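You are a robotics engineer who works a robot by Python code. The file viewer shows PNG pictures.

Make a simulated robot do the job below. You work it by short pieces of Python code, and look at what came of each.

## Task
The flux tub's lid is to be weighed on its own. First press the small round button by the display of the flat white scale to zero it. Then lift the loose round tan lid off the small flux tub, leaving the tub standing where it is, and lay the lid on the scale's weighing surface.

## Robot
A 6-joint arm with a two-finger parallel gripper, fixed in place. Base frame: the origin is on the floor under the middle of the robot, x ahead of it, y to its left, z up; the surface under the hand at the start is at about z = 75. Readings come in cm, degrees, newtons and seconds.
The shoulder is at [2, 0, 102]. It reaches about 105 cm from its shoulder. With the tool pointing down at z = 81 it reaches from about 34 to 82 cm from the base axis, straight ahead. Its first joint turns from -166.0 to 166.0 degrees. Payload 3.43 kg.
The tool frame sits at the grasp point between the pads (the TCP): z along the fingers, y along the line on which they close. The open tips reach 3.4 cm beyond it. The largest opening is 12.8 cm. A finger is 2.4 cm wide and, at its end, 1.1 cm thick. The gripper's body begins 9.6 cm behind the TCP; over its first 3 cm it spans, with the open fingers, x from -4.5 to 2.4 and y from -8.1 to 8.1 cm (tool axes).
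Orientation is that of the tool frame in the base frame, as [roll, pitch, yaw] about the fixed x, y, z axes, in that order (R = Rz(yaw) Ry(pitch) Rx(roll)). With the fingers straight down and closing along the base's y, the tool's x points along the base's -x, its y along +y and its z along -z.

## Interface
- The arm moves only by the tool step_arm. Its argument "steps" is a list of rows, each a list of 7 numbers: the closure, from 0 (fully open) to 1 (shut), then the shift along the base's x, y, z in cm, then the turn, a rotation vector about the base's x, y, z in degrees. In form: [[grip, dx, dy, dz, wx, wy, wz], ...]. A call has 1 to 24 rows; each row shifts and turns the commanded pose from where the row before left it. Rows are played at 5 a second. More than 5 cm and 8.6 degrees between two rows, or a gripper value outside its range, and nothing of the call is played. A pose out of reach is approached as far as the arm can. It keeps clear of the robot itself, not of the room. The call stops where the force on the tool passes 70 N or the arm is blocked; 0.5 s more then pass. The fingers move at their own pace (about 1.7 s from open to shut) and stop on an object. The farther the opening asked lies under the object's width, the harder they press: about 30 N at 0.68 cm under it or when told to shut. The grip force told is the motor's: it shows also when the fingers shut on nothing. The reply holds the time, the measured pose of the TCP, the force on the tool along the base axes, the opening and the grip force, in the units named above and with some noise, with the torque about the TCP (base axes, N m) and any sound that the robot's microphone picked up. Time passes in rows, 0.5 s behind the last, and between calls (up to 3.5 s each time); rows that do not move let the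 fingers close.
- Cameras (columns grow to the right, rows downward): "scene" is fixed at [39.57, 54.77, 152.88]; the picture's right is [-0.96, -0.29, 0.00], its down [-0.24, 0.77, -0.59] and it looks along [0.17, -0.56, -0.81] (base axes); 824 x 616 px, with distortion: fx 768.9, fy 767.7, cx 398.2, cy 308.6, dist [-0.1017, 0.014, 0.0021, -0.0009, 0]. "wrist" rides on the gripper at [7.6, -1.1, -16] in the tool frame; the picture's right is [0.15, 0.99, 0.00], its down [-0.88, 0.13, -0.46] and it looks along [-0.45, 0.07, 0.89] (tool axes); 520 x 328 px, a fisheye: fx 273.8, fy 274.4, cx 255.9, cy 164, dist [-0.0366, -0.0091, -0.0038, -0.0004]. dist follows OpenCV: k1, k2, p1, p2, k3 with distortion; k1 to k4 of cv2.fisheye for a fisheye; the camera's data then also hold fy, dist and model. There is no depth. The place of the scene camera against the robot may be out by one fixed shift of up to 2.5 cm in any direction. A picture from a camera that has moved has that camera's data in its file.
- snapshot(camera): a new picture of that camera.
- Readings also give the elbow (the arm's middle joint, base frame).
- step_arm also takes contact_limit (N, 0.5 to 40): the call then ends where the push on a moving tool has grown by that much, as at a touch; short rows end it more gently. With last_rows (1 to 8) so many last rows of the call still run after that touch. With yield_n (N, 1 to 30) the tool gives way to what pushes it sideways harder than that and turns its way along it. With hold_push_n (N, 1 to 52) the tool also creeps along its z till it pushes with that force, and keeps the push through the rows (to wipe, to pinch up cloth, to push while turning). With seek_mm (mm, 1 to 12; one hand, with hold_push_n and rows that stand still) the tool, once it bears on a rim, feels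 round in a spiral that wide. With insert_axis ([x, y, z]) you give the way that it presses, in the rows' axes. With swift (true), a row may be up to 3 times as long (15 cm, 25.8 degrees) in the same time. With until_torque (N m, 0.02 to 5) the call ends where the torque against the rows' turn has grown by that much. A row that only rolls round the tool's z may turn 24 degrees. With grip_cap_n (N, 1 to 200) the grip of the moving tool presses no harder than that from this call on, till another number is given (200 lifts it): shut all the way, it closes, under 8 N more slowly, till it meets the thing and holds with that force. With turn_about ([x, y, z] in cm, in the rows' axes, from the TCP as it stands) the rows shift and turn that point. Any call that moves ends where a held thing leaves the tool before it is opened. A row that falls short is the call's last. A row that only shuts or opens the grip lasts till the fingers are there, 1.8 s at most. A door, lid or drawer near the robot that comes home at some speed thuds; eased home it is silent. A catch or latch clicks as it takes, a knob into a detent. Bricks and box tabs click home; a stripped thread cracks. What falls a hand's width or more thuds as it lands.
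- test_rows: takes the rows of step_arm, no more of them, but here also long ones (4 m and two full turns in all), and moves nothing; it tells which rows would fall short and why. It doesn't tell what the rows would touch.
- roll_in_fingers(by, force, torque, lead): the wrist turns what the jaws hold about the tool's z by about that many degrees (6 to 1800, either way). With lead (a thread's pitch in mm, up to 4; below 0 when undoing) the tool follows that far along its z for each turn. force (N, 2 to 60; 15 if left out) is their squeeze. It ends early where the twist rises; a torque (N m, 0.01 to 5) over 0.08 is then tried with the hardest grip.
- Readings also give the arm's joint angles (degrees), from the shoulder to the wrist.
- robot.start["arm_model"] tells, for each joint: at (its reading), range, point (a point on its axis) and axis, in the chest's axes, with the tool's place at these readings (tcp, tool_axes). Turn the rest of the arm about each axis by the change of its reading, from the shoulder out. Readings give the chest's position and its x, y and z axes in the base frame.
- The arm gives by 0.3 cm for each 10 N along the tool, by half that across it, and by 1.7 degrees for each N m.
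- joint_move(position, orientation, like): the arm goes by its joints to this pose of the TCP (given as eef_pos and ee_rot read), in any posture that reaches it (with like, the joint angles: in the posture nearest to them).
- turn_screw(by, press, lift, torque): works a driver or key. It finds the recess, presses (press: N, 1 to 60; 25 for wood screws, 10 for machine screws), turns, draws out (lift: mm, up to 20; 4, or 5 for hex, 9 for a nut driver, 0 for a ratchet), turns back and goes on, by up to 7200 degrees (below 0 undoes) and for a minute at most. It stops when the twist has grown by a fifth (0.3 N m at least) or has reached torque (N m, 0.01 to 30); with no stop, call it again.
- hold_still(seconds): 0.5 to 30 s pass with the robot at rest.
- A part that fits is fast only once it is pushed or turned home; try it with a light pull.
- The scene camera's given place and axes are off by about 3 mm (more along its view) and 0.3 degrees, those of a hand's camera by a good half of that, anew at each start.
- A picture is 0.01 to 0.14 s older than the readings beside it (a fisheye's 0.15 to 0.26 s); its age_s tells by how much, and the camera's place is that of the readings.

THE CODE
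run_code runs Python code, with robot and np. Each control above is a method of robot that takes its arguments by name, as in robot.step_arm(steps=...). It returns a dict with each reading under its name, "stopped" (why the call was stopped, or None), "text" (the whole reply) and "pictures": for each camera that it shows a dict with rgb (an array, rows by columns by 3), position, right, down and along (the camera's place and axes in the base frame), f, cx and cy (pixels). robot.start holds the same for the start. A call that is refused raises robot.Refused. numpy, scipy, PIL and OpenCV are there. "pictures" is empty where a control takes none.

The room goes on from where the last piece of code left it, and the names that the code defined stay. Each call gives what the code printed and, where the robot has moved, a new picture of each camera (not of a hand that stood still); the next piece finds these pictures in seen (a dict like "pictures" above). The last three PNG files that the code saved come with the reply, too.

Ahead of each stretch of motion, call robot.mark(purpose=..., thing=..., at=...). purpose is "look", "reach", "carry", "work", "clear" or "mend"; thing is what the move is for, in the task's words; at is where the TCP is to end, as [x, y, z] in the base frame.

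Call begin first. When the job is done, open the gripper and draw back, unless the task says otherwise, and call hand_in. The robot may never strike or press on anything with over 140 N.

Request:
begin()

```text
The code runs in /workdir/runs/start0.
time_s: 0.0
eef_pos: [53.79, -3.91, 102.02]
ee_rot: [180.0, 0.0, 179.9]
force: [0.0, 0.0, 0.0]
wrist_torque: [-0.02, 0.02, 0.01]
gripper_width: 12.79
gripper_force: 0.0
joint angles: [4.2, 14.1, 0.0, 99.6, 0.0, 66.3, -4.2]
elbow: [15.58, -0.91, 139.68]
chest position: [0.05, -0.05, 101.74]
chest axes: [[1.0, -0.0002, -0.0003], [0.0002, 1.0, 0.0], [0.0003, 0.0, 1.0]]
at 0 s; pictures: scene, wrist
```

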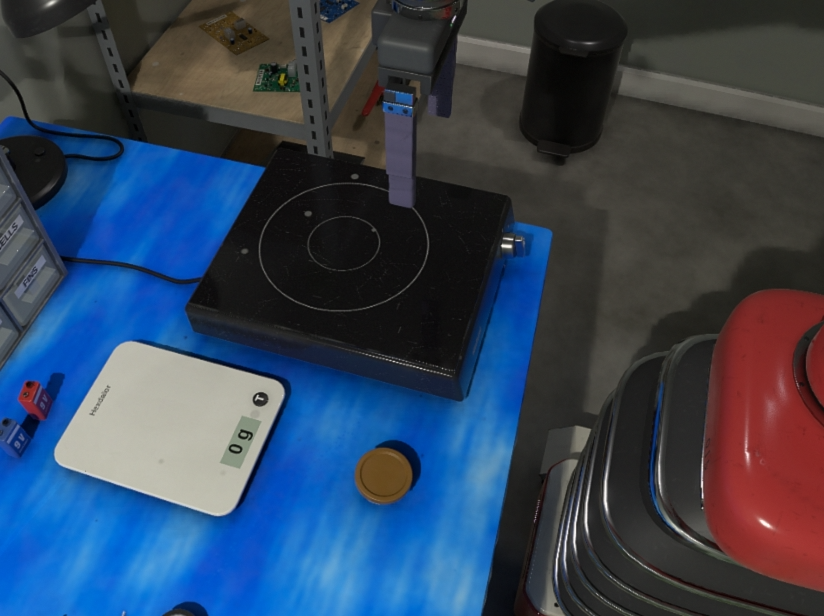

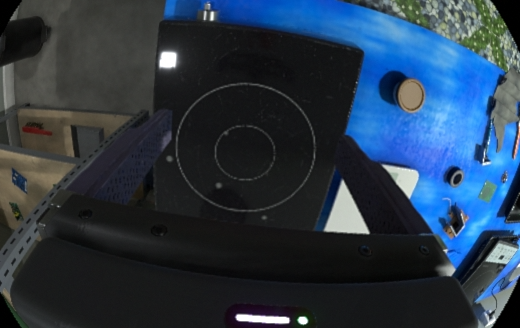

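```python
import cv2, json
from PIL import Image
S=robot.start
print({k:v for k,v in S.items() if k not in('pictures',)})
for c,p in S['pictures'].items():
    print(c,{k:v for k,v in p.items() if k!='rgb'})
def crop(p,x0,y0,x1,y1,s,name):
    im=Image.fromarray(p['rgb'][y0:y1,x0:x1]).resize(((x1-x0)*s,(y1-y0)*s),Image.BICUBIC); im.save(name)
sc=S['pictures']['scene']; wr=S['pictures']['wrist']
crop(sc,40,320,320,540,4,'a.png')
crop(sc,330,420,450,530,8,'b.png')
crop(wr,360,50,460,130,8,'c.png')
```

```text
{'stopped': None, 'text': 'time_s: 0.0\neef_pos: [53.79, -3.91, 102.02]\nee_rot: [180.0, 0.0, 179.9]\nforce: [0.0, 0.0, 0.0]\nwrist_torque: [-0.02, 0.02, 0.01]\ngripper_width: 12.79\ngripper_force: 0.0\njoint angles: [4.2, 14.1, 0.0, 99.6, 0.0, 66.3, -4.2]\nelbow: [15.58, -0.91, 139.68]\nchest position: [0.05, -0.05, 101.74]\nchest axes: [[1.0, -0.0002, -0.0003], [0.0002, 1.0, 0.0], [0.0003, 0.0, 1.0]]', 'time_s': 0.0, 'eef_pos': [53.79, -3.91, 102.02], 'ee_rot': [180.0, 0.0, 179.9], 'force': [0.0, 0.0, 0.0], 'wrist_torque': [-0.02, 0.02, 0.01], 'gripper_width': 12.79, 'gripper_force': 0.0, 'joint angles': [4.2, 14.1, 0.0, 99.6, 0.0, 66.3, -4.2], 'elbow': [15.58, -0.91, 139.68], 'chest position': [0.05, -0.05, 101.74], 'chest axes': [[1.0, -0.0002, -0.0003], [0.0002, 1.0, 0.0], [0.0003, 0.0, 1.0]], 'arm_model': {'at': [4.22, 14.13, 0.0, 99.58, -0.03, 66.25, -4.19], 'range': [[-164.0, 164.0], [-84.0, 118.0], [0.0, 0.0], [2.0, 147.0], [-164.0, 164.0], [-115.0, 115.0], [-172.0, 172.0]], 'point': [[1.97, 0.0, -17.35], [1.97, 0.0, 0.15], [4.87, -0.22, 11.74], [15.53, -1.0, 37.81], [28.87, -1.99, 36.31], [53.81, -3.83, 25.34], [53.82, -3.83, 18.34]], 'axis': [[0.0003, 0.0, -1.0], [0.0737, 0.9973, 0.0], [0.0, 0.0, 0.0], [0.0737, 0.9973, 0.0], [0.9132, -0.0674, -0.4018], [0.0735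, 0.9973, -0.0004], [0.0009, -0.0005, -1.0]], 'slides': [False, False, False, False, False, False, False], 'tcp': [53.83, -3.84, 0.24], 'tool_axes': [[-1.0, 0.0003, -0.0009], [0.0003, 1.0, -0.0005], [0.0009, -0.0005, -1.0]]}}
scene {'position': array([ 39.57,  54.77, 152.88]), 'right': array([-0.9563, -0.2924,  0.    ]), 'down': array([-0.2365,  0.7734, -0.5881]), 'along': array([ 0.172 , -0.5624, -0.8088]), 'f': 768.9, 'cx': 398.2, 'cy': 308.6, 'fy': 767.7, 'dist': array([-0.1017,  0.014 ,  0.0021, -0.0009,  0.    ]), 'model': 'radial', 'age_s': 0.108}
wrist {'position': array([ 46.44,  -5.05, 117.97]), 'right': array([-1.452e-01,  9.894e-01, -6.000e-04]), 'down': array([0.8808, 0.1295, 0.4555]), 'along': array([ 0.4507,  0.0656, -0.8902]), 'f': 273.8, 'cx': 255.9, 'cy': 164.0, 'fy': 274.4, 'dist': array([-0.0366, -0.0091, -0.0038, -0.0004]), 'model': 'fisheye', 'age_s': 0.158}
at 0 s; pictures: a.png, b.png, c.png
```

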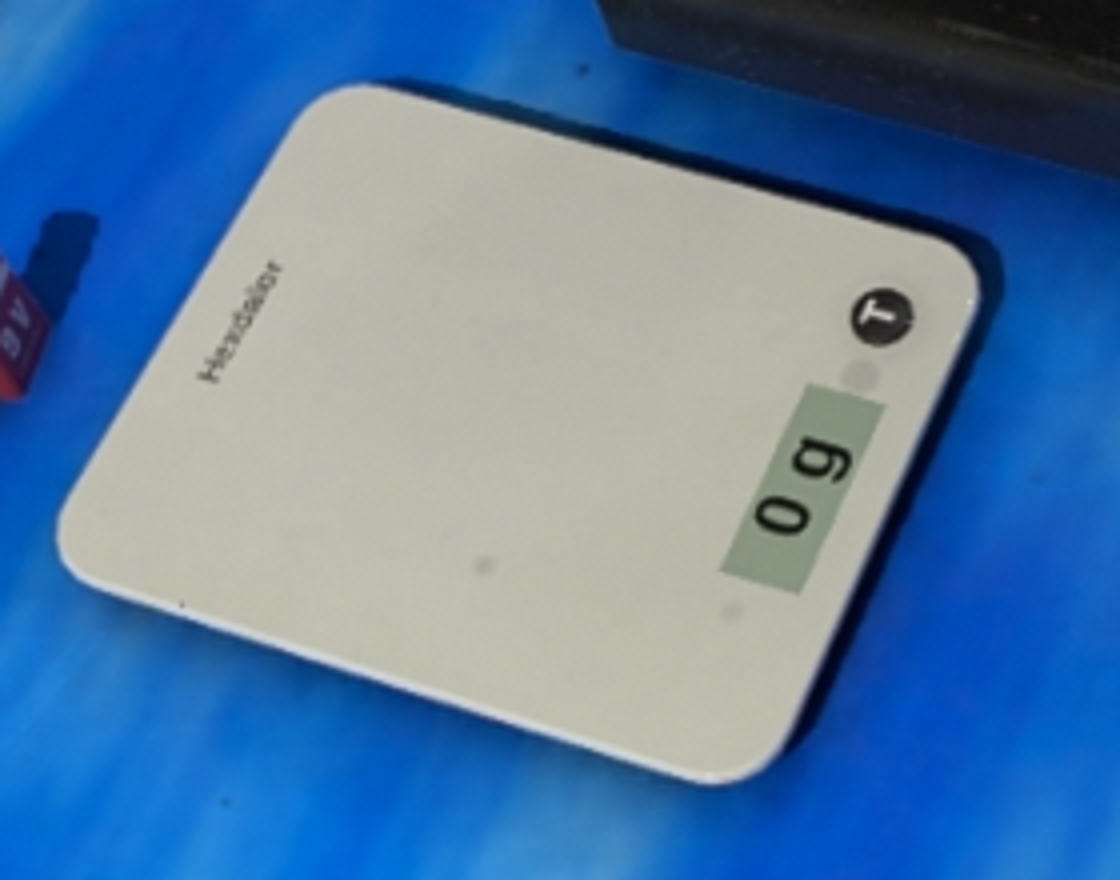

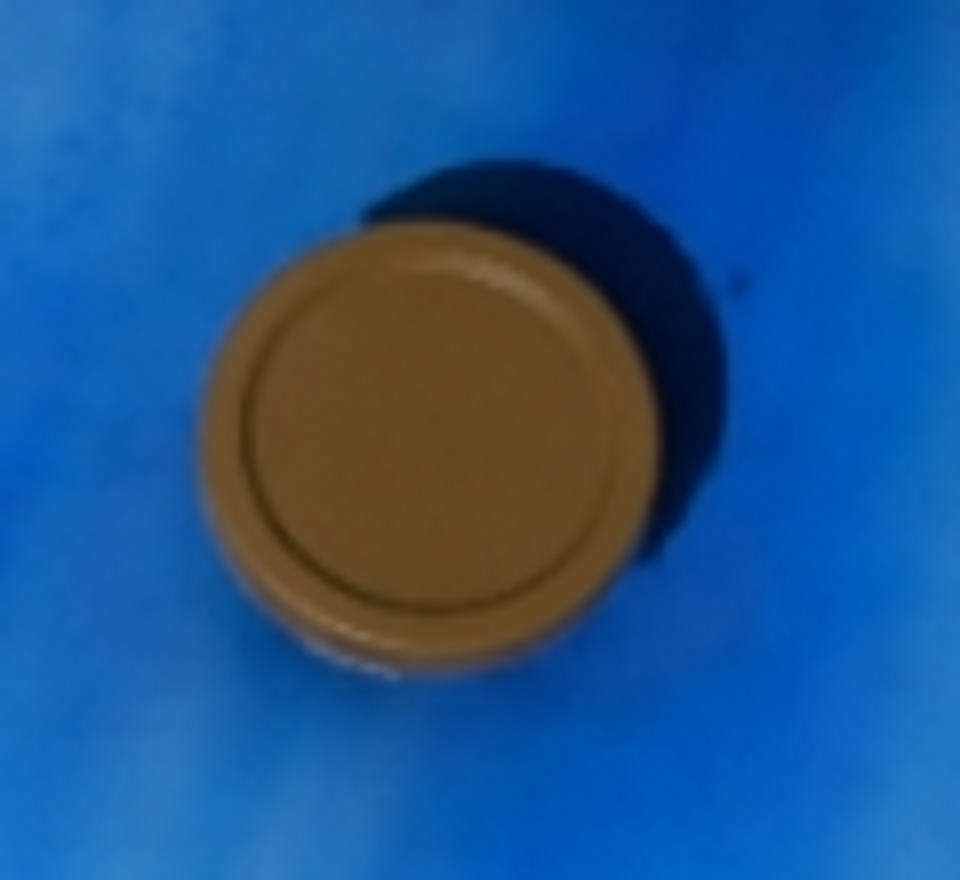

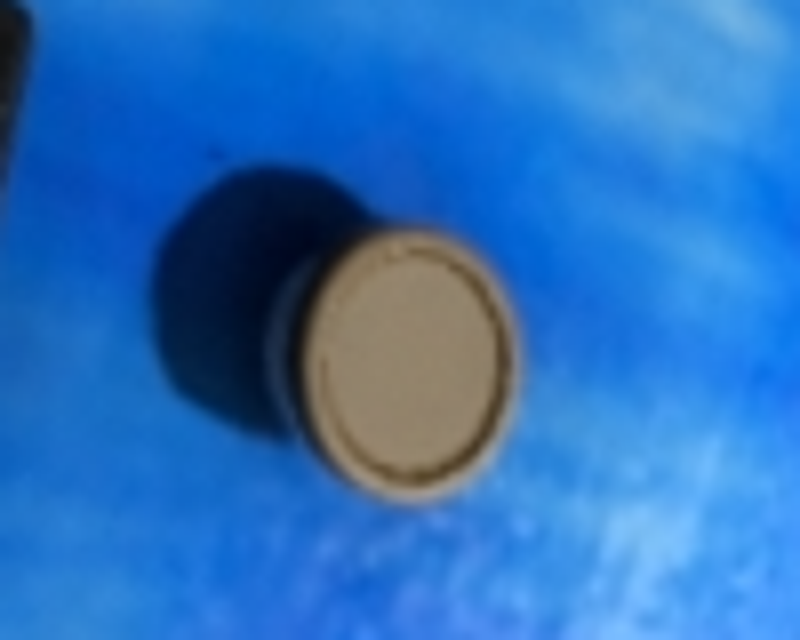

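```python
def KD(p): return np.array([[p['f'],0,p['cx']],[0,p['fy'],p['cy']],[0,0,1.]]), np.array(p['dist'],float)
def Rm(p): return np.array([p['right'],p['down'],p['along']]).T
def ray(p,u,v):
    K,D=KD(p); pt=np.array([[[u,v]]],float)
    q=cv2.fisheye.undistortPoints(pt,K,D) if p['model']=='fisheye' else cv2.undistortPoints(pt,K,D)
    d=Rm(p)@np.array([q[0,0,0],q[0,0,1],1]); return np.array(p['position'],float), d/np.linalg.norm(d)
def onz(p,u,v,z):
    o,d=ray(p,u,v); return o+d*(z-o[2])/d[2]
def proj(p,X):
    K,D=KD(p); X=np.atleast_2d(X).astype(float); c=(X-np.array(p['position']))@Rm(p)
    if p['model']=='fisheye': q,_=cv2.fisheye.projectPoints(c.reshape(-1,1,3),np.zeros(3),np.zeros(3),K,D)
    else: q,_=cv2.projectPoints(c.reshape(-1,1,3),np.zeros(3),np.zeros(3),K,D)
    return q.reshape(-1,2)
def tri(rays):
    A=np.zeros((3,3));b=np.zeros(3)
    for o,d in rays:
        M=np.eye(3)-np.outer(d,d);A+=M;b+=M@o
    X=np.linalg.solve(A,b); return X,[np.linalg.norm((np.eye(3)-np.outer(d,d))@(X-o)) for o,d in rays]
np.set_printoptions(precision=2,suppress=True)
pairs={'lid':((383.3,474.3),(411,95.3)),'s1':((354.5,176.5),(170,159)),'s2':((307.5,213.5),(218.7,185.5)),'s3':((244.5,251.5),(264,217.5)),'s4':((373.5,230),(226.5,133.3)),'c':((343.5,243),(244.5,152.5)),'dot':((422,455),(386.5,68.7))}
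for k,(a,b) in pairs.items():
    print(k,tri([ray(sc,*a),ray(wr,*b)]))
for z in(75,76,77,78): print(z,'button',onz(sc,260,398.7,z),'lid',onz(sc,383.3,474.3,z),onz(wr,411,95.3,z))
print([onz(sc,*uv,77) for uv in [(125,338),(290,381),(230,520),(50,460)]])
crop(wr,140,0,440,240,4,'a.png')
crop(sc,170,0,560,420,3,'b.png')
```

```text
lid (array([50.63, 22.93, 76.29]), [np.float64(0.3387872889724546), np.float64(0.33878728897245175)])
s1 (array([ 67.52, -16.38,  78.77]), [np.float64(0.07345610452926525), np.float64(0.0734561045292673)])
s2 (array([71.08, -7.78, 79.1 ]), [np.float64(0.04065322361489734), np.float64(0.040653223614923885)])
s3 (array([76.29,  0.79, 79.4 ]), [np.float64(0.04923433773683409), np.float64(0.04923433773682376)])
s4 (array([61.73, -7.39, 79.22]), [np.float64(0.17458742004540798), np.float64(0.17458742004542874)])
c (array([64.66, -4.27, 79.07]), [np.float64(0.2381852301003787), np.float64(0.23818523010036804)])
dot (array([47.54, 18.21, 73.42]), [np.float64(0.4004422405858748), np.float64(0.4004422405858796)])
75 button [67.66 17.64 75.  ] lid [51.16 22.39 75.  ] [50.41 23.74 75.  ]
76 button [67.3  18.12 76.  ] lid [51.01 22.81 76.  ] [50.32 23.07 76.  ]
77 button [66.94 18.59 77.  ] lid [50.86 23.22 77.  ] [50.22 22.4  77.  ]
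78 button [66.58 19.07 78.  ] lid [50.72 23.64 78.  ] [50.13 21.73 78.  ]
[array([85.82, 15.76, 77.  ]), array([64.55, 15.43, 77.  ]), array([64.36, 32.72, 77.  ]), array([86.02, 32.58, 77.  ])]
at 0 s; pictures: a.png, b.png
```

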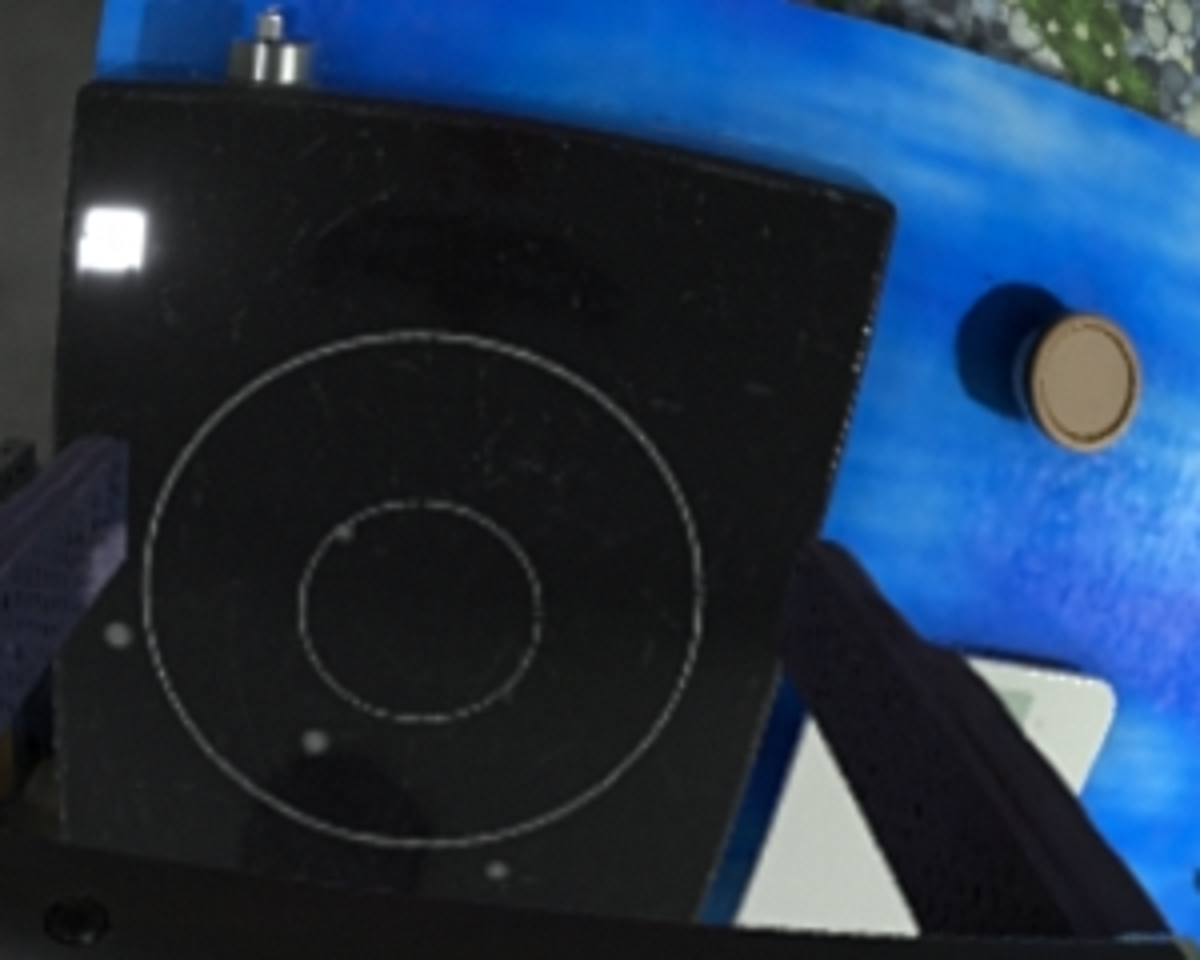

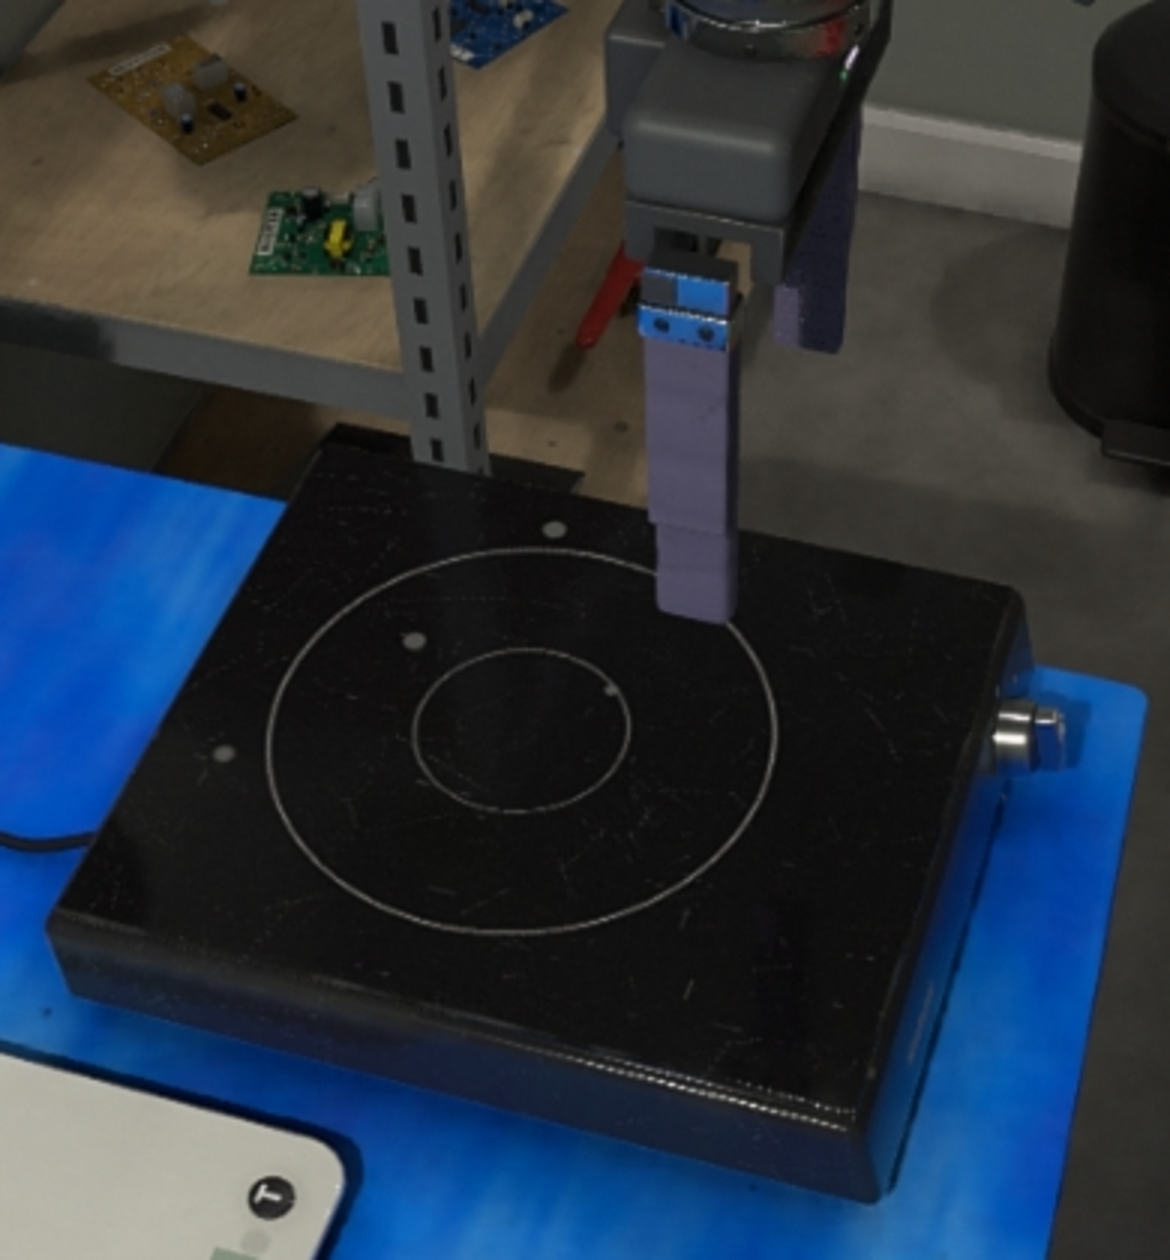

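```python
e=np.array(S['eef_pos'])
pts=[e+[dx,dy,-3.4] for dx in(-1.2,1.2) for dy in (7.5,6.4,-6.4)]
print(np.array(pts)); print(proj(sc,pts)); print(proj(wr,pts))
crop(sc,370,70,470,220,7,'a.png')
crop(sc,240,380,290,420,20,'b.png')
```

```text
[[ 52.59   3.59  98.62]
 [ 52.59   2.49  98.62]
 [ 52.59 -10.31  98.62]
 [ 54.99   3.59  98.62]
 [ 54.99   2.49  98.62]
 [ 54.99 -10.31  98.62]]
[[423.92 198.76]
 [426.96 191.09]
 [458.76 110.91]
 [400.41 193.61]
 [403.64 186.02]
 [437.42 106.68]]
[[352.75 135.16]
 [340.25 132.9 ]
 [175.13 109.76]
 [344.81 162.  ]
 [332.64 160.21]
 [174.04 138.96]]
at 0 s; pictures: a.png, b.png
```

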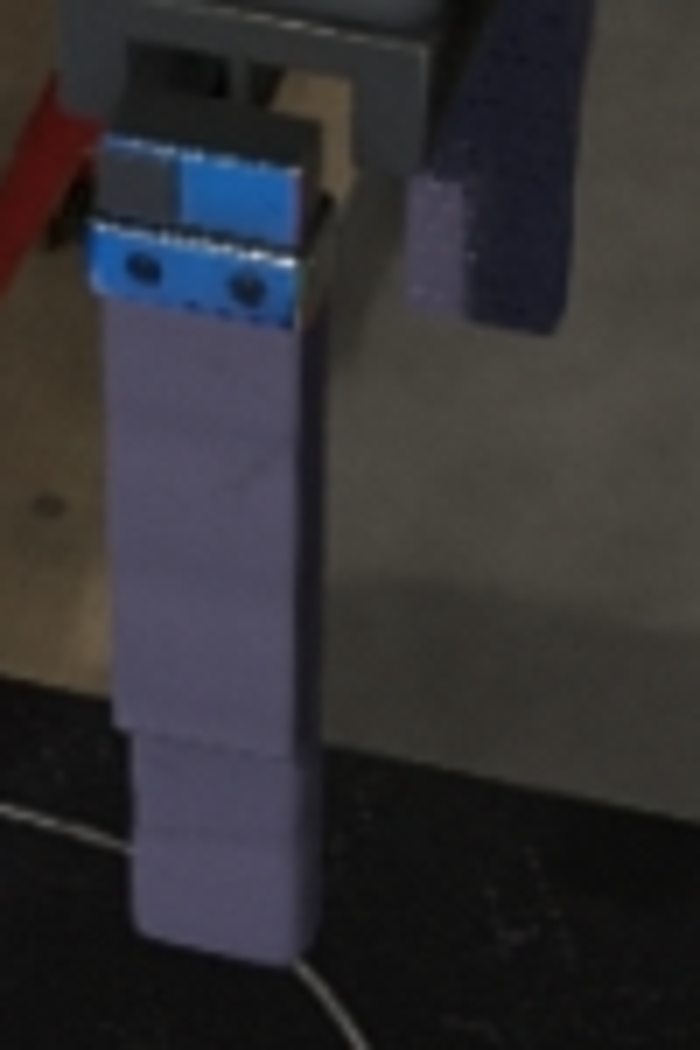

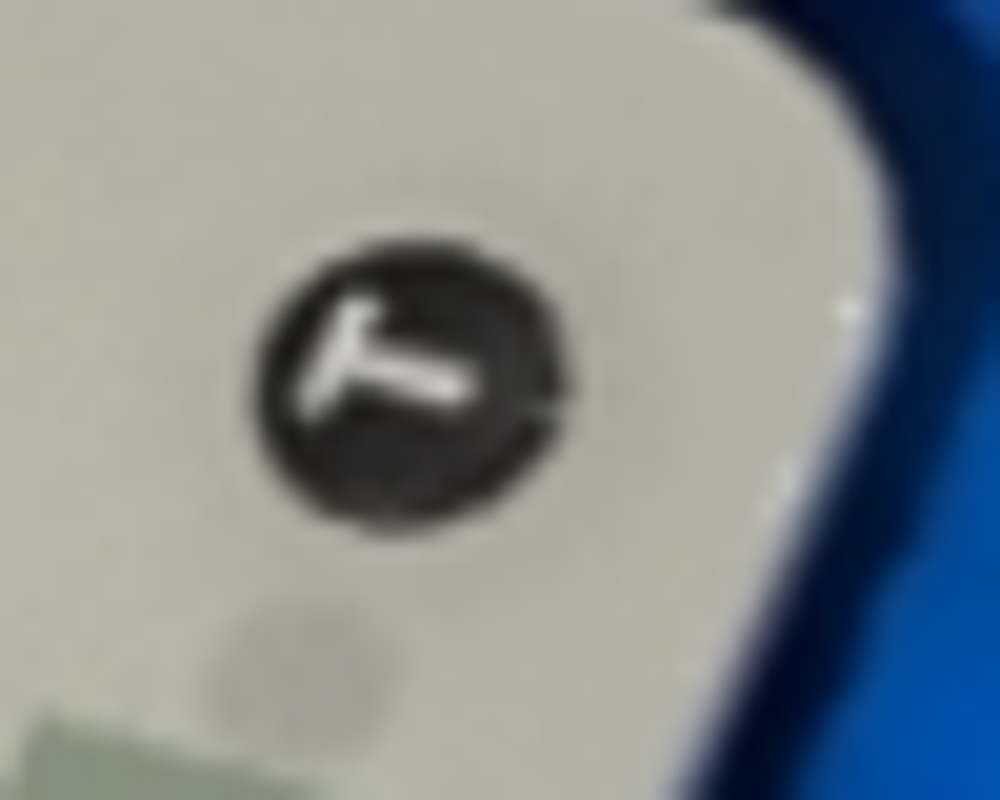

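```python
from scipy.optimize import least_squares
def shifted(p,s):
    q=dict(p); q['position']=np.array(p['position'])+s; return q
def res(s):
    q=shifted(sc,s); r=[]
    r+=list((proj(q,e+[0,7.5,-3.4])[0]-[400.3,205.8])*0.1)
    for k,(a,b) in pairs.items():
        X,d=tri([ray(q,*a),ray(wr,*b)]); r.append(d[0]*2)
        if k=='dot': r.append((X[2]-75)*0.3)
    return r
f=least_squares(res,[-.8,-1,.5]); print(f.x,f.fun)
sh=f.x; q=shifted(sc,sh)
for k,(a,b) in pairs.items(): print(k,tri([ray(q,*a),ray(wr,*b)]))
for z in (76,77,78): print(onz(q,260,398.8,z))
print('disp corner',tri([ray(q,40+800/4-.5,320+595/4-.5),ray(wr,140+1033/4-.5,693/4-.5)]))
```

```text
[-0.73 -1.31  0.39] [ 0.09  0.08  0.06  0.01  0.02  0.13  0.05  0.15  0.01 -0.04]
lid (array([50.14, 22.  , 77.59]), [np.float64(0.029692201247691095), np.float64(0.029692201247680818)])
s1 (array([ 66.03, -15.6 ,  81.38]), [np.float64(0.004056635272746672), np.float64(0.004056635272746739)])
s2 (array([69.65, -7.62, 81.26]), [np.float64(0.01170662840727905), np.float64(0.011706628407287386)])
s3 (array([74.87,  0.51, 81.21]), [np.float64(0.06251246423818947), np.float64(0.0625124642382028)])
s4 (array([60.65, -7.23, 81.44]), [np.float64(0.022979901695423077), np.float64(0.022979901695416617)])
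c (array([63.52, -4.29, 81.15]), [np.float64(0.0765002116346584), np.float64(0.07650021163465877)])
dot (array([47.11, 17.41, 74.86]), [np.float64(0.007087201768195298), np.float64(0.007087201768210883)])
[66.71 16.64 76.  ]
[66.35 17.11 77.  ]
[65.99 17.59 78.  ]
disp corner (array([65.35, 25.45, 76.42]), [np.float64(0.00949161578561679), np.float64(0.009491615785613795)])
at 0 s; pictures: none, as the robot has not moved
```

```python
from scipy.spatial.transform import Rotation as Rot
cmd=np.array(S['eef_pos'],float)
def ease(n):
    t=np.linspace(0,1,n+1); return t*t*(3-2*t)
def rows_line(d,n,g0,g1,w=(0,0,0)):
    s=ease(n); ds=np.diff(s)
    return [[float(g0+(g1-g0)*min(1,(i+1)/n))]+list(map(float,np.array(d)*ds[i]))+list(map(float,np.array(w)*ds[i])) for i in range(n)]
robot.mark(purpose='reach',thing="the small round button by the scale's display",at=[66.5,16.9,80.0])
tgt=np.array([66.5,16.9,85.0])
r1=robot.step_arm(steps=rows_line(tgt-cmd,12,0.3,1)); cmd=tgt
print(r1['text'])
```

```text
time_s: 3.4
eef_pos: [66.51, 17.02, 85.06]
ee_rot: [-180.0, 0.1, 179.9]
force: [0.2, 0.3, 0.1]
wrist_torque: [-0.02, 0.0, 0.01]
gripper_width: 0.0
gripper_force: 23.4
joint angles: [-14.8, 43.6, 0.0, 78.2, -0.2, 58.0, 15.0]
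elbow: [31.32, 7.89, 128.12]
joints allow a turn about the tool's z of: [150.0, -180.0]
chest position: [0.07, -0.05, 101.74]
chest axes: [[1.0, -0.0002, -0.0005], [0.0002, 1.0, 0.0], [0.0005, 0.0, 1.0]]
at 3 s; pictures: scene, wrist
```

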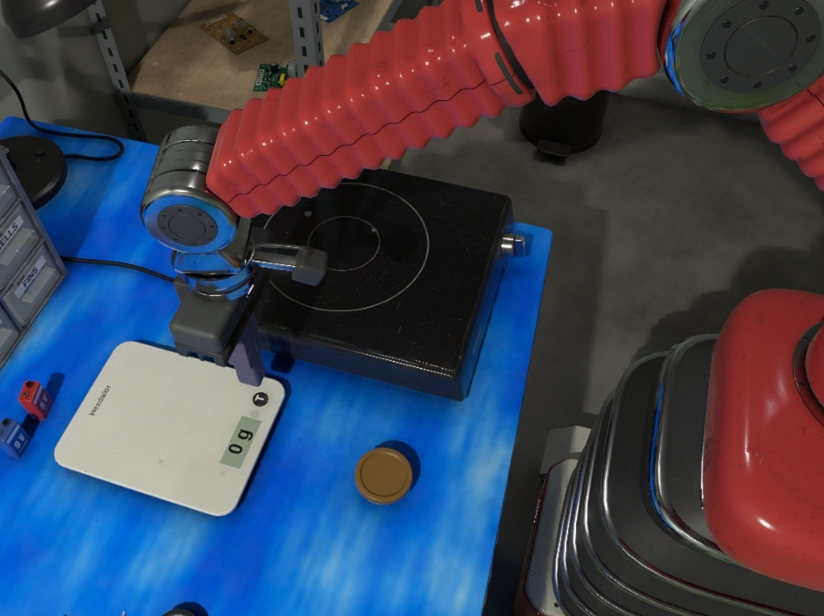

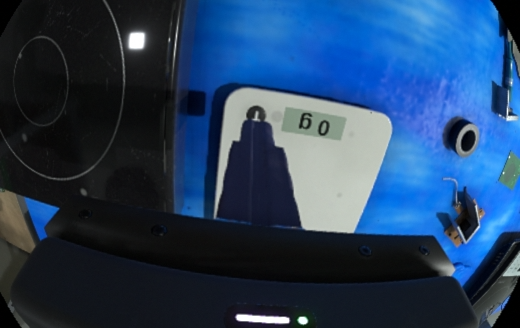

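```python
w1=seen['wrist']; s1=seen['scene']
crop(w1,210,75,400,175,6,'a.png')
crop(s1,210,330,310,480,7,'b.png')
print({k:v for k,v in w1.items() if k!='rgb'})
e1=np.array(r1['eef_pos'])
print(proj(w1,[e1+[dx,dy,-3.4] for dx in(-1.2,1.2) for dy in(-1.1,1.1)]))
print(proj(q,[e1+[dx,dy,-3.4] for dx in(-1.2,1.2) for dy in(-1.1,1.1)]))
print(tri([ray(q,260,398.8),ray(w1,255.6,114.5)]))
```

```text
{'position': array([ 59.09,  15.76, 101.07]), 'right': array([-0.14,  0.99, -0.  ]), 'down': array([0.88, 0.13, 0.46]), 'along': array([ 0.45,  0.06, -0.89]), 'f': 273.8, 'cx': 255.9, 'cy': 164.0, 'fy': 274.4, 'dist': array([-0.04, -0.01, -0.  , -0.  ]), 'model': 'fisheye', 'age_s': 0.173}
[[246.56 117.99]
 [275.78 122.14]
 [242.48 147.27]
 [270.47 151.04]]
[[266.74 371.09]
 [258.86 387.8 ]
 [246.56 365.57]
 [238.45 382.11]]
(array([66.59, 16.76, 76.26]), [np.float64(0.019137838860659527), np.float64(0.019137838860687057)])
at 3 s; pictures: a.png, b.png
```

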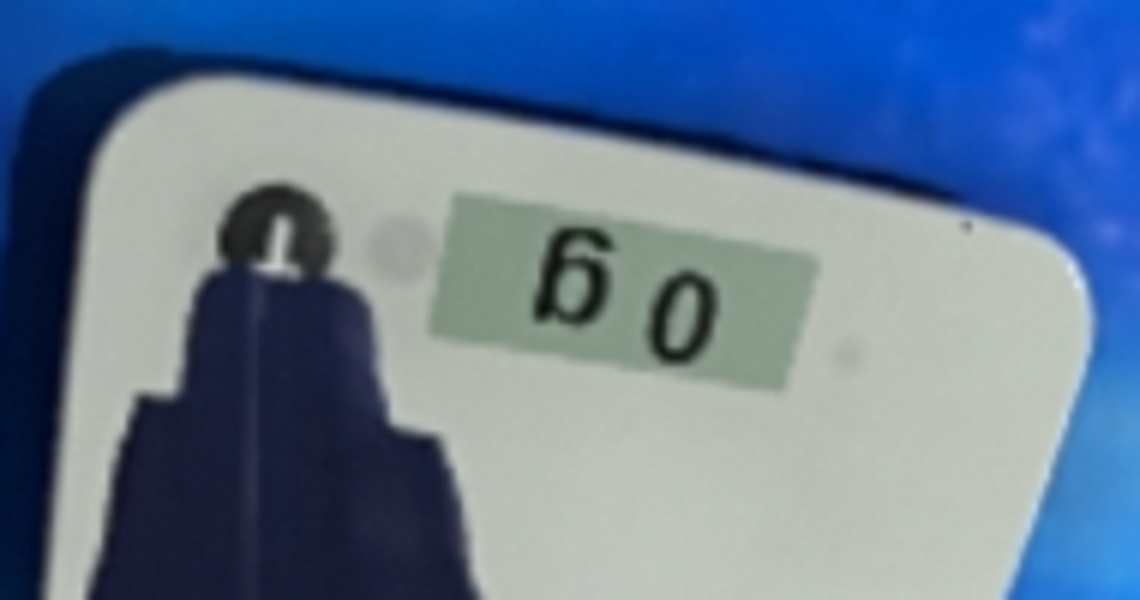

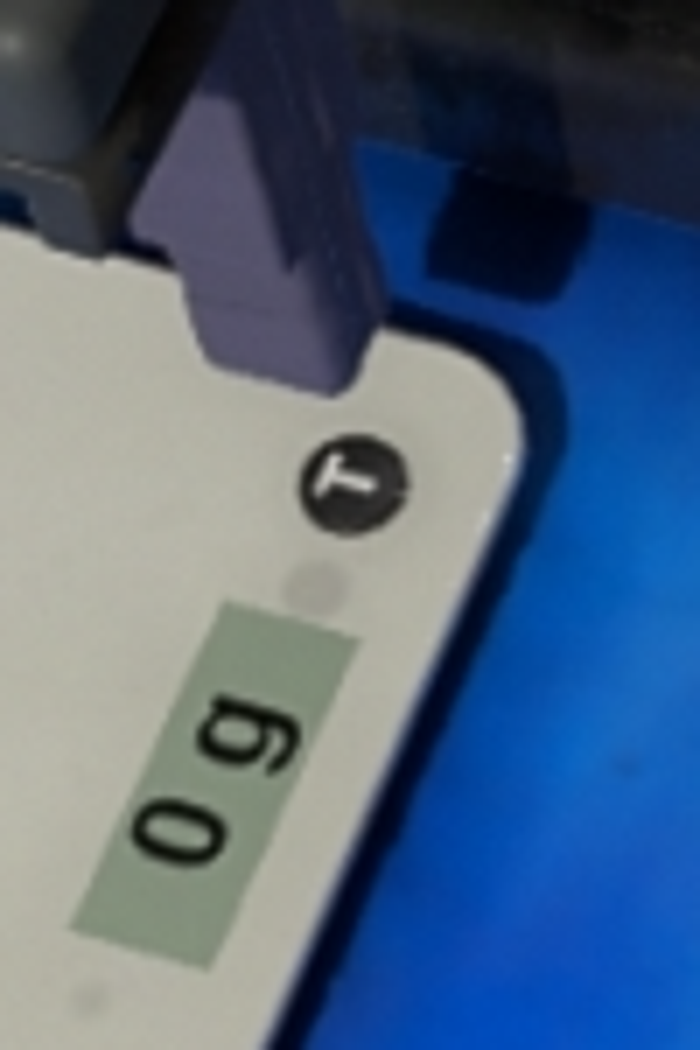

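```python
for a,b in [((222,601),(430,335)),((360,638),(455,193)),((210,970),(820,256)),((69,928),(786,391))]:
    print(tri([ray(q,210+a[0]/7-.5,330+a[1]/7-.5),ray(w1,210+b[0]/6-.5,75+b[1]/6-.5)]))
robot.mark(purpose='work',thing="the small round button by the scale's display",at=[66.55,16.8,79.6])
rows=[[1,0.03,-0.1,-2.0,0,0,0],[1,0.02,-0.08,-2.0,0,0,0],[1,0,0,-0.4,0,0,0],[1,0,0,-0.25,0,0,0]]+[[1,0,0,-0.12,0,0,0]]*13
r2=robot.step_arm(steps=rows,contact_limit=6)
print(r2['text'])
robot.mark(purpose='clear',thing="the small round button by the scale's display",at=[66.55,16.8,r2['eef_pos'][2]+2.5])
r3=robot.step_arm(steps=[[1,0,0,1.0,0,0,0],[1,0,0,1.5,0,0,0]])
print(r3['text'])
if r2['pictures']:
    crop(r2['pictures']['wrist'],190,70,420,200,5,'a.png')
    crop(r2['pictures']['scene'],210,330,310,480,7,'b.png')
```

```text
(array([67.76, 19.42, 76.36]), [np.float64(0.014893418617787516), np.float64(0.014893418617774285)])
(array([65.36, 19.39, 76.39]), [np.float64(0.011479177144144644), np.float64(0.011479177144180884)])
(array([65.29, 25.47, 76.54]), [np.float64(0.016184821306699723), np.float64(0.016184821306740895)])
(array([67.67, 25.5 , 76.56]), [np.float64(0.008622419129010303), np.float64(0.00862241912900755)])
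time_s: 7.0
eef_pos: [66.54, 16.84, 80.33]
ee_rot: [-180.0, 0.0, 179.9]
force: [-0.9, -0.3, 2.6]
wrist_torque: [0.01, 0.04, -0.01]
gripper_width: 0.0
gripper_force: 23.8
joint angles: [-14.6, 47.2, 0.0, 79.2, -0.2, 53.6, 14.8]
elbow: [32.64, 7.88, 125.99]
joints allow a turn about the tool's z of: [150.0, -180.0]
chest position: [0.06, -0.05, 101.74]
chest axes: [[1.0, -0.0001, -0.0004], [0.0001, 1.0, 0.0], [0.0004, 0.0, 1.0]]
heard: click
stopped in row 10: the force on the tool changed by as much as was asked; the commanded pose now lies on the row's line, as far along as the tool got
time_s: 7.8
eef_pos: [66.66, 16.8, 82.82]
ee_rot: [-180.0, 0.1, 179.9]
force: [-0.1, -0.3, 0.0]
wrist_torque: [0.02, 0.0, -0.01]
gripper_width: 0.0
gripper_force: 22.9
joint angles: [-14.6, 45.2, 0.0, 78.9, -0.2, 55.7, 14.8]
elbow: [32.23, 7.68, 127.45]
joints allow a turn about the tool's z of: [150.0, -180.0]
chest position: [0.07, -0.05, 101.74]
chest axes: [[1.0, -0.0001, -0.0005], [0.0001, 1.0, 0.0], [0.0005, 0.0, 1.0]]
at 8 s; pictures: scene, wrist
```

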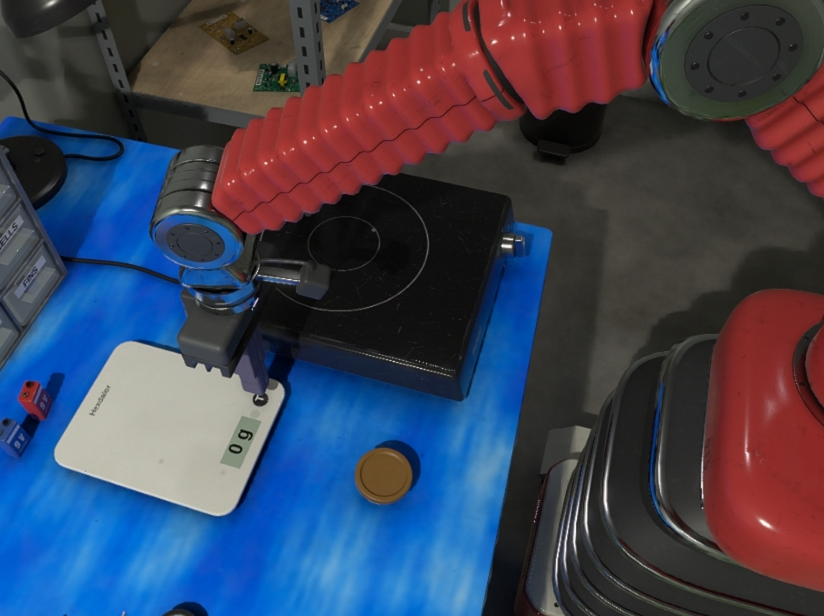

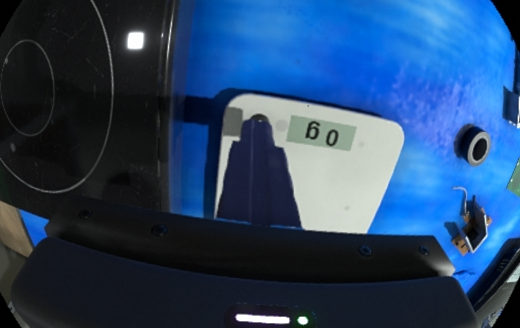

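```python
w3=seen['wrist']
cmd=np.array(r3['eef_pos'])
tgt=np.array([50.15,22.0,85.5])
robot.mark(purpose='reach',thing='the loose round tan lid',at=[50.15,22.0,80.6])
n=11; s=ease(n); P=cmd+np.outer(s,tgt-cmd); P[:,2]+=2.5*np.sin(np.pi*np.linspace(0,1,n+1))
g=np.linspace(1,0.33,8)[1:].tolist()+[0.33]*4
rows=[[g[i]]+list(map(float,P[i+1]-P[i]))+[0,0,0] for i in range(n)]
r4=robot.step_arm(steps=rows); cmd=tgt
print(r4['text'])
```

```text
time_s: 10.4
eef_pos: [50.13, 21.86, 85.16]
ee_rot: [179.9, -0.1, 179.9]
force: [0.0, -0.6, 1.1]
wrist_torque: [0.0, 0.0, -0.01]
gripper_width: 8.58
gripper_force: 0.1
joint angles: [-24.4, 26.5, 0.0, 108.0, 0.2, 45.4, 24.3]
elbow: [21.7, 8.82, 135.94]
joints allow a turn about the tool's z of: [140.0, -190.0]
chest position: [0.06, -0.05, 101.74]
chest axes: [[1.0, -0.0001, -0.0003], [0.0001, 1.0, 0.0], [0.0003, 0.0, 1.0]]
at 10 s; pictures: scene, wrist
```

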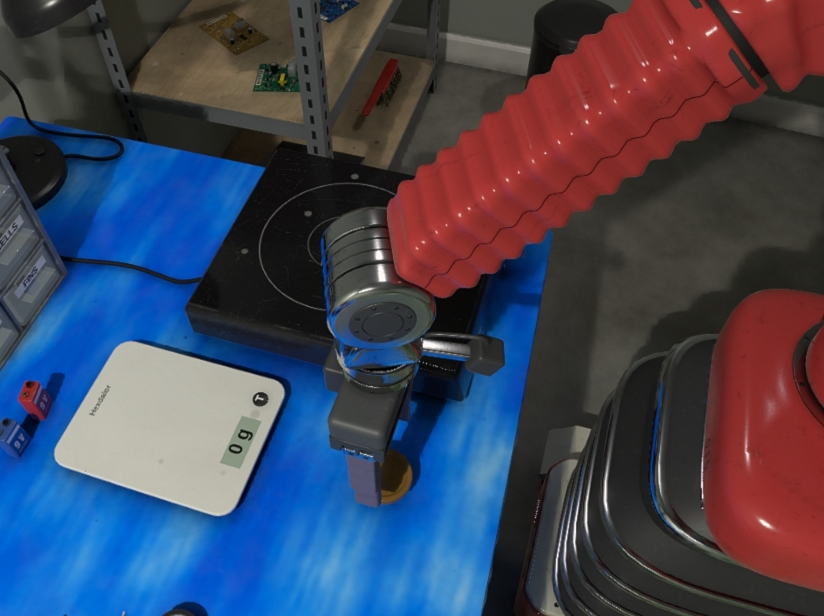

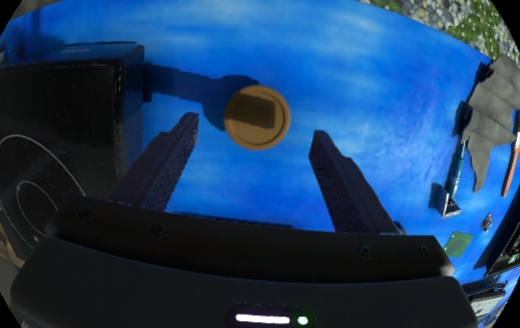

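```python
sn=robot.snapshot(camera='wrist'); print(sn['text'])
w4=sn['pictures']['wrist']; print({k:v for k,v in w4.items() if k!='rgb'}); print(seen['wrist']['position'])
crop(w4,205,65,315,165,10,'a.png')
im=wr['rgb'][65:120,370:435].astype(float)/255
Image.fromarray((im**0.55*255).astype(np.uint8)).resize((65*16,55*16),Image.BICUBIC).save('b.png')
im=sc['rgb'][435:515,345:425].astype(float)/255
Image.fromarray((im**0.7*255).astype(np.uint8)).resize((80*12,80*12),Image.BICUBIC).save('c.png')
```

```text
taken
{'position': array([ 42.7 ,  20.66, 101.29]), 'right': array([-0.14,  0.99,  0.  ]), 'down': array([0.88, 0.13, 0.46]), 'along': array([ 0.45,  0.07, -0.89]), 'f': 273.8, 'cx': 255.9, 'cy': 164.0, 'fy': 274.4, 'dist': array([-0.04, -0.01, -0.  , -0.  ]), 'model': 'fisheye', 'age_s': 0.181}
[ 42.7   20.66 101.29]
at 10 s; pictures: a.png, b.png, c.png
```

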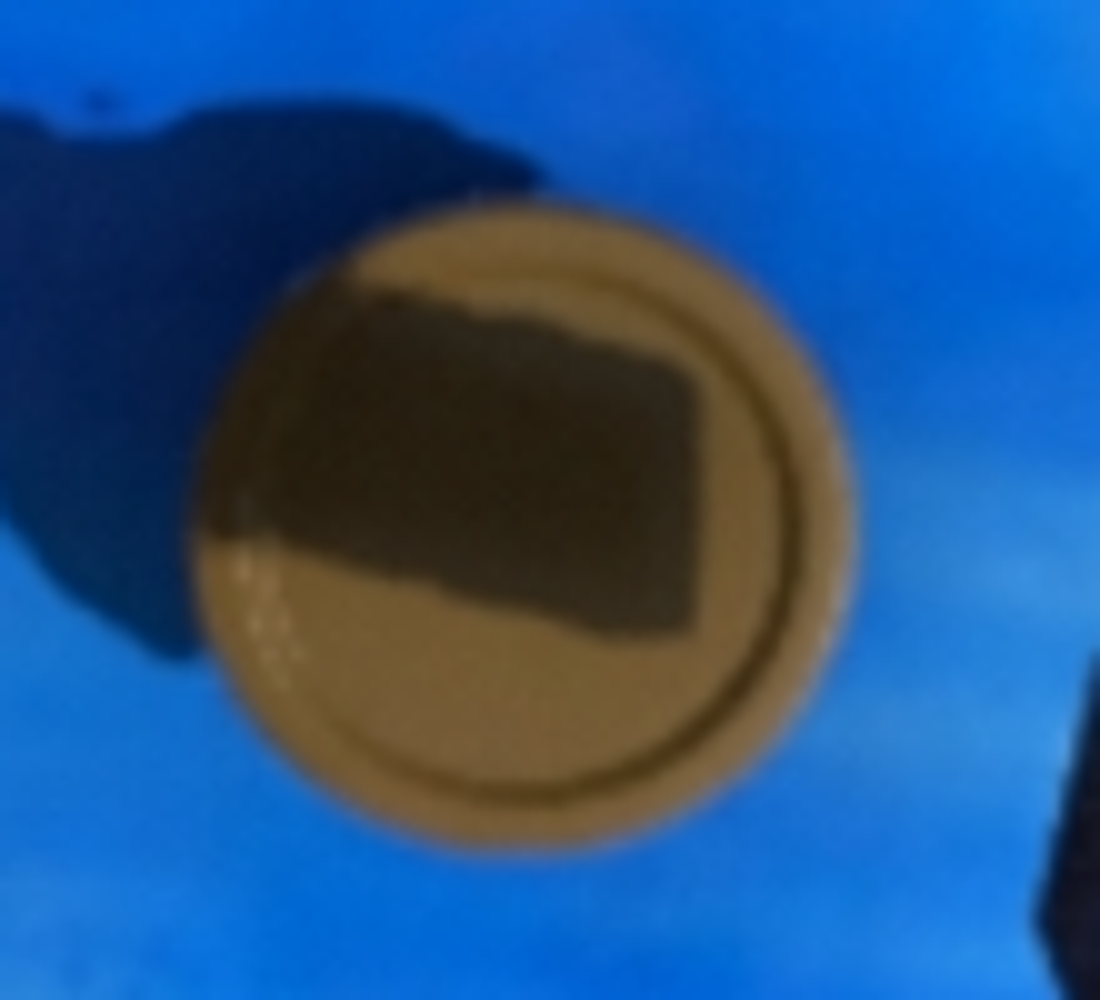

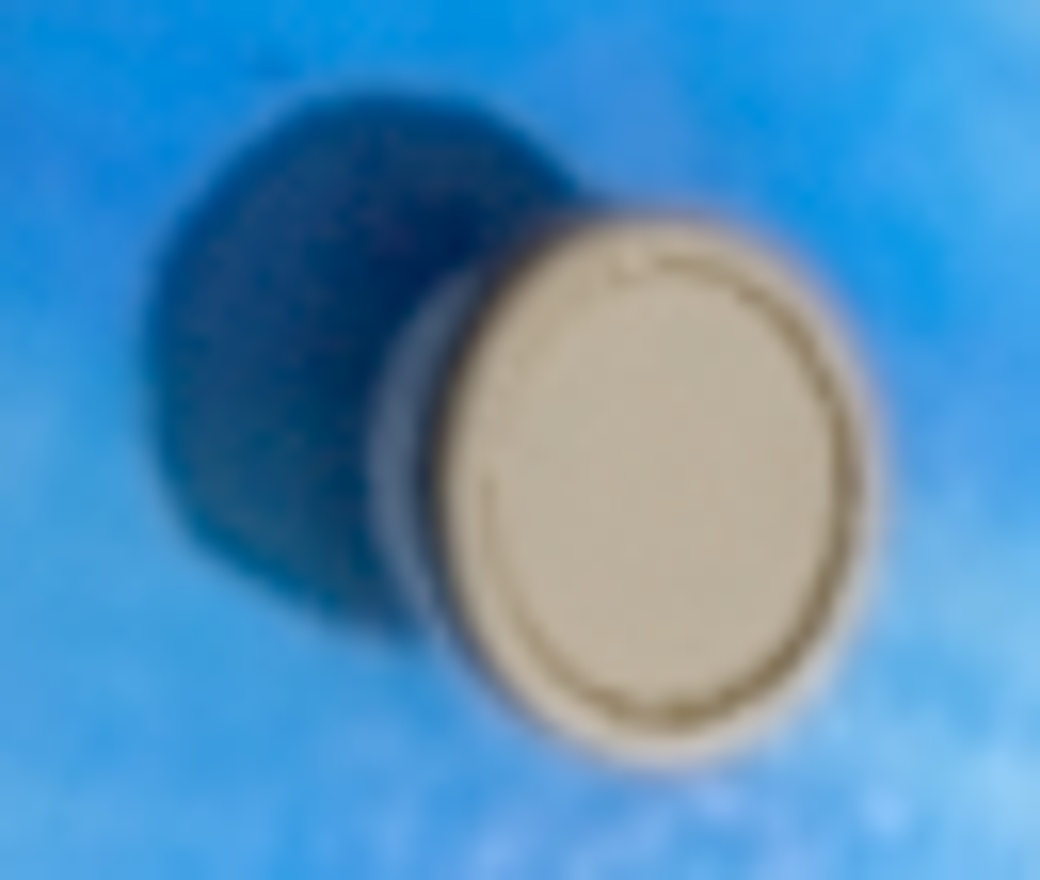

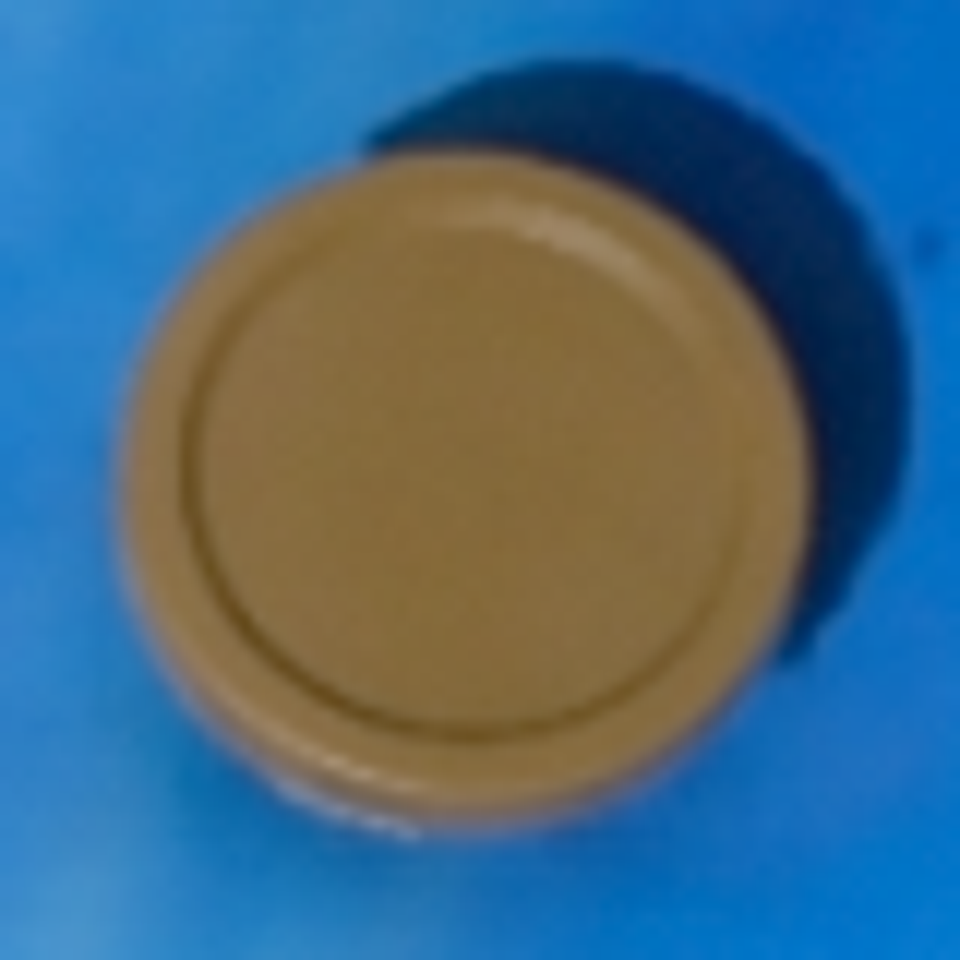

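```python
A=lambda x,y:(205+x/10-.5,65+y/10-.5)
B=lambda x,y:(370+x/16-.5,65+y/16-.5)
C=lambda x,y:(345+x/12-.5,435+y/12-.5)
print('dot',tri([ray(w4,*A(100,102)),ray(wr,*B(268,66))]),tri([ray(w4,*A(100,102)),ray(q,*C(931,247))]))
def fitc(obs,x0):
    def r(x):
        out=[]
        for p,pts in obs:
            for uv in pts:
                X=onz(p,*uv,x[2]); out.append(np.hypot(X[0]-x[0],X[1]-x[1])-x[3])
        return out
    f=least_squares(r,x0); return f.x,np.std(f.fun)
inA=[A(*p) for p in [(520,268),(690,330),(792,520),(735,705),(525,797),(340,730),(258,500),(300,375)]]
inB=[B(*p) for p in [(670,260),(790,325),(848,480),(800,650),(670,718),(535,640),(487,490),(530,335)]]
inC=[C(*p) for p in [(188,470),(260,650),(470,737),(670,660),(742,490),(680,295),(470,208),(265,280)]]
outA=[A(*p) for p in [(525,198),(760,290),(858,520),(765,755),(520,857),(290,765),(192,530),(290,295)]]
outB=[B(*p) for p in [(660,212),(815,290),(885,490),(820,690),(670,770),(505,680),(440,490),(505,295)]]
outC=[C(*p) for p in [(118,480),(215,710),(470,815),(715,715),(812,480),(715,240),(460,147),(215,240)]]
for nm,(a,b,c) in {'in':(inA,inB,inC),'out':(outA,outB,outC)}.items():
    print(nm,'all',fitc([(w4,a),(wr,b),(q,c)],[50,22,78,3]),'wrists',fitc([(w4,a),(wr,b)],[50,22,78,3]),'w4+sc',fitc([(w4,a),(q,c)],[50,22,78,3]))
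for z in(75,75.3):
    print('foot',[onz(wr,*B(*p),z) for p in [(368,470),(385,370),(440,290),(390,570)]],[onz(q,*C(*p),z) for p in [(290,800),(350,828),(410,840)]])
for z in (77,77.3,77.6): print('skirt',z,onz(wr,*B(415,480),z),onz(q,*C(350,805),z))
```

```text
dot (array([47.11, 17.32, 74.92]), [np.float64(0.0072336005597160545), np.float64(0.007233600559716215)]) (array([47.14, 17.28, 74.58]), [np.float64(0.019906962682574164), np.float64(0.019906962682564224)])
in all (array([50.11, 21.95, 77.81,  2.48]), np.float64(0.06910971690273131)) wrists (array([50.09, 21.88, 77.95,  2.47]), np.float64(0.06769529488701043)) w4+sc (array([50.15, 21.91, 77.63,  2.5 ]), np.float64(0.04580597093912217))
out all (array([50.12, 21.98, 77.75,  3.08]), np.float64(0.08216098242649132)) wrists (array([50.1 , 21.9 , 77.9 ,  3.04]), np.float64(0.07618925953558475)) w4+sc (array([50.16, 21.92, 77.55,  3.12]), np.float64(0.05342138815385266))
foot [array([51.15, 19.72, 75.  ]), array([50.  , 19.62, 75.  ]), array([48.95, 20.07, 75.  ]), array([52.18, 20.34, 75.  ])] [array([51.05, 24.34, 75.  ]), array([50.46, 24.43, 75.  ]), array([49.91, 24.38, 75.  ])]
foot [array([51.11, 19.55, 75.3 ]), array([49.98, 19.44, 75.3 ]), array([48.93, 19.89, 75.3 ]), array([52.14, 20.16, 75.3 ])] [array([51.  , 24.45, 75.3 ]), array([50.41, 24.54, 75.3 ]), array([49.87, 24.49, 75.3 ])]
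skirt 77 [50.89 19.17 77.  ] [50.23 24.97 77.  ]
skirt 77.3 [50.86 19.   77.3 ] [50.18 25.08 77.3 ]
skirt 77.6 [50.83 18.82 77.6 ] [50.14 25.19 77.6 ]
at 10 s; pictures: none, as the robot has not moved
```

```python
robot.mark(purpose='reach',thing='the loose round tan lid',at=[50.12,21.92,80.45])
rows=rows_line([0.0,0.06,-4.8],6,0.33,0.40)+[[0.40,0,0,0,0,0,0],[1,0,0,0,0,0,0],[1,0,0,0,0,0,0]]
r5=robot.step_arm(steps=rows,grip_cap_n=10)
print(r5['text'])
```

```text
time_s: 14.1
eef_pos: [50.03, 22.11, 80.56]
ee_rot: [179.9, -0.3, 179.9]
force: [-0.6, -0.3, 1.1]
mean force: [0.06, 0.13, 0.09]
wrist_torque: [0.01, 0.02, 0.01]
gripper_width: 6.17
gripper_force: 8.3
joint angles: [-24.5, 31.2, 0.0, 108.8, 0.3, 40.2, 24.4]
elbow: [23.81, 9.99, 134.23]
joints allow a turn about the tool's z of: [140.0, -190.0]
chest position: [0.06, -0.05, 101.74]
chest axes: [[1.0, 0.0, -0.0004], [0.0, 1.0, 0.0], [0.0004, 0.0, 1.0]]
at 14 s; pictures: scene, wrist
```

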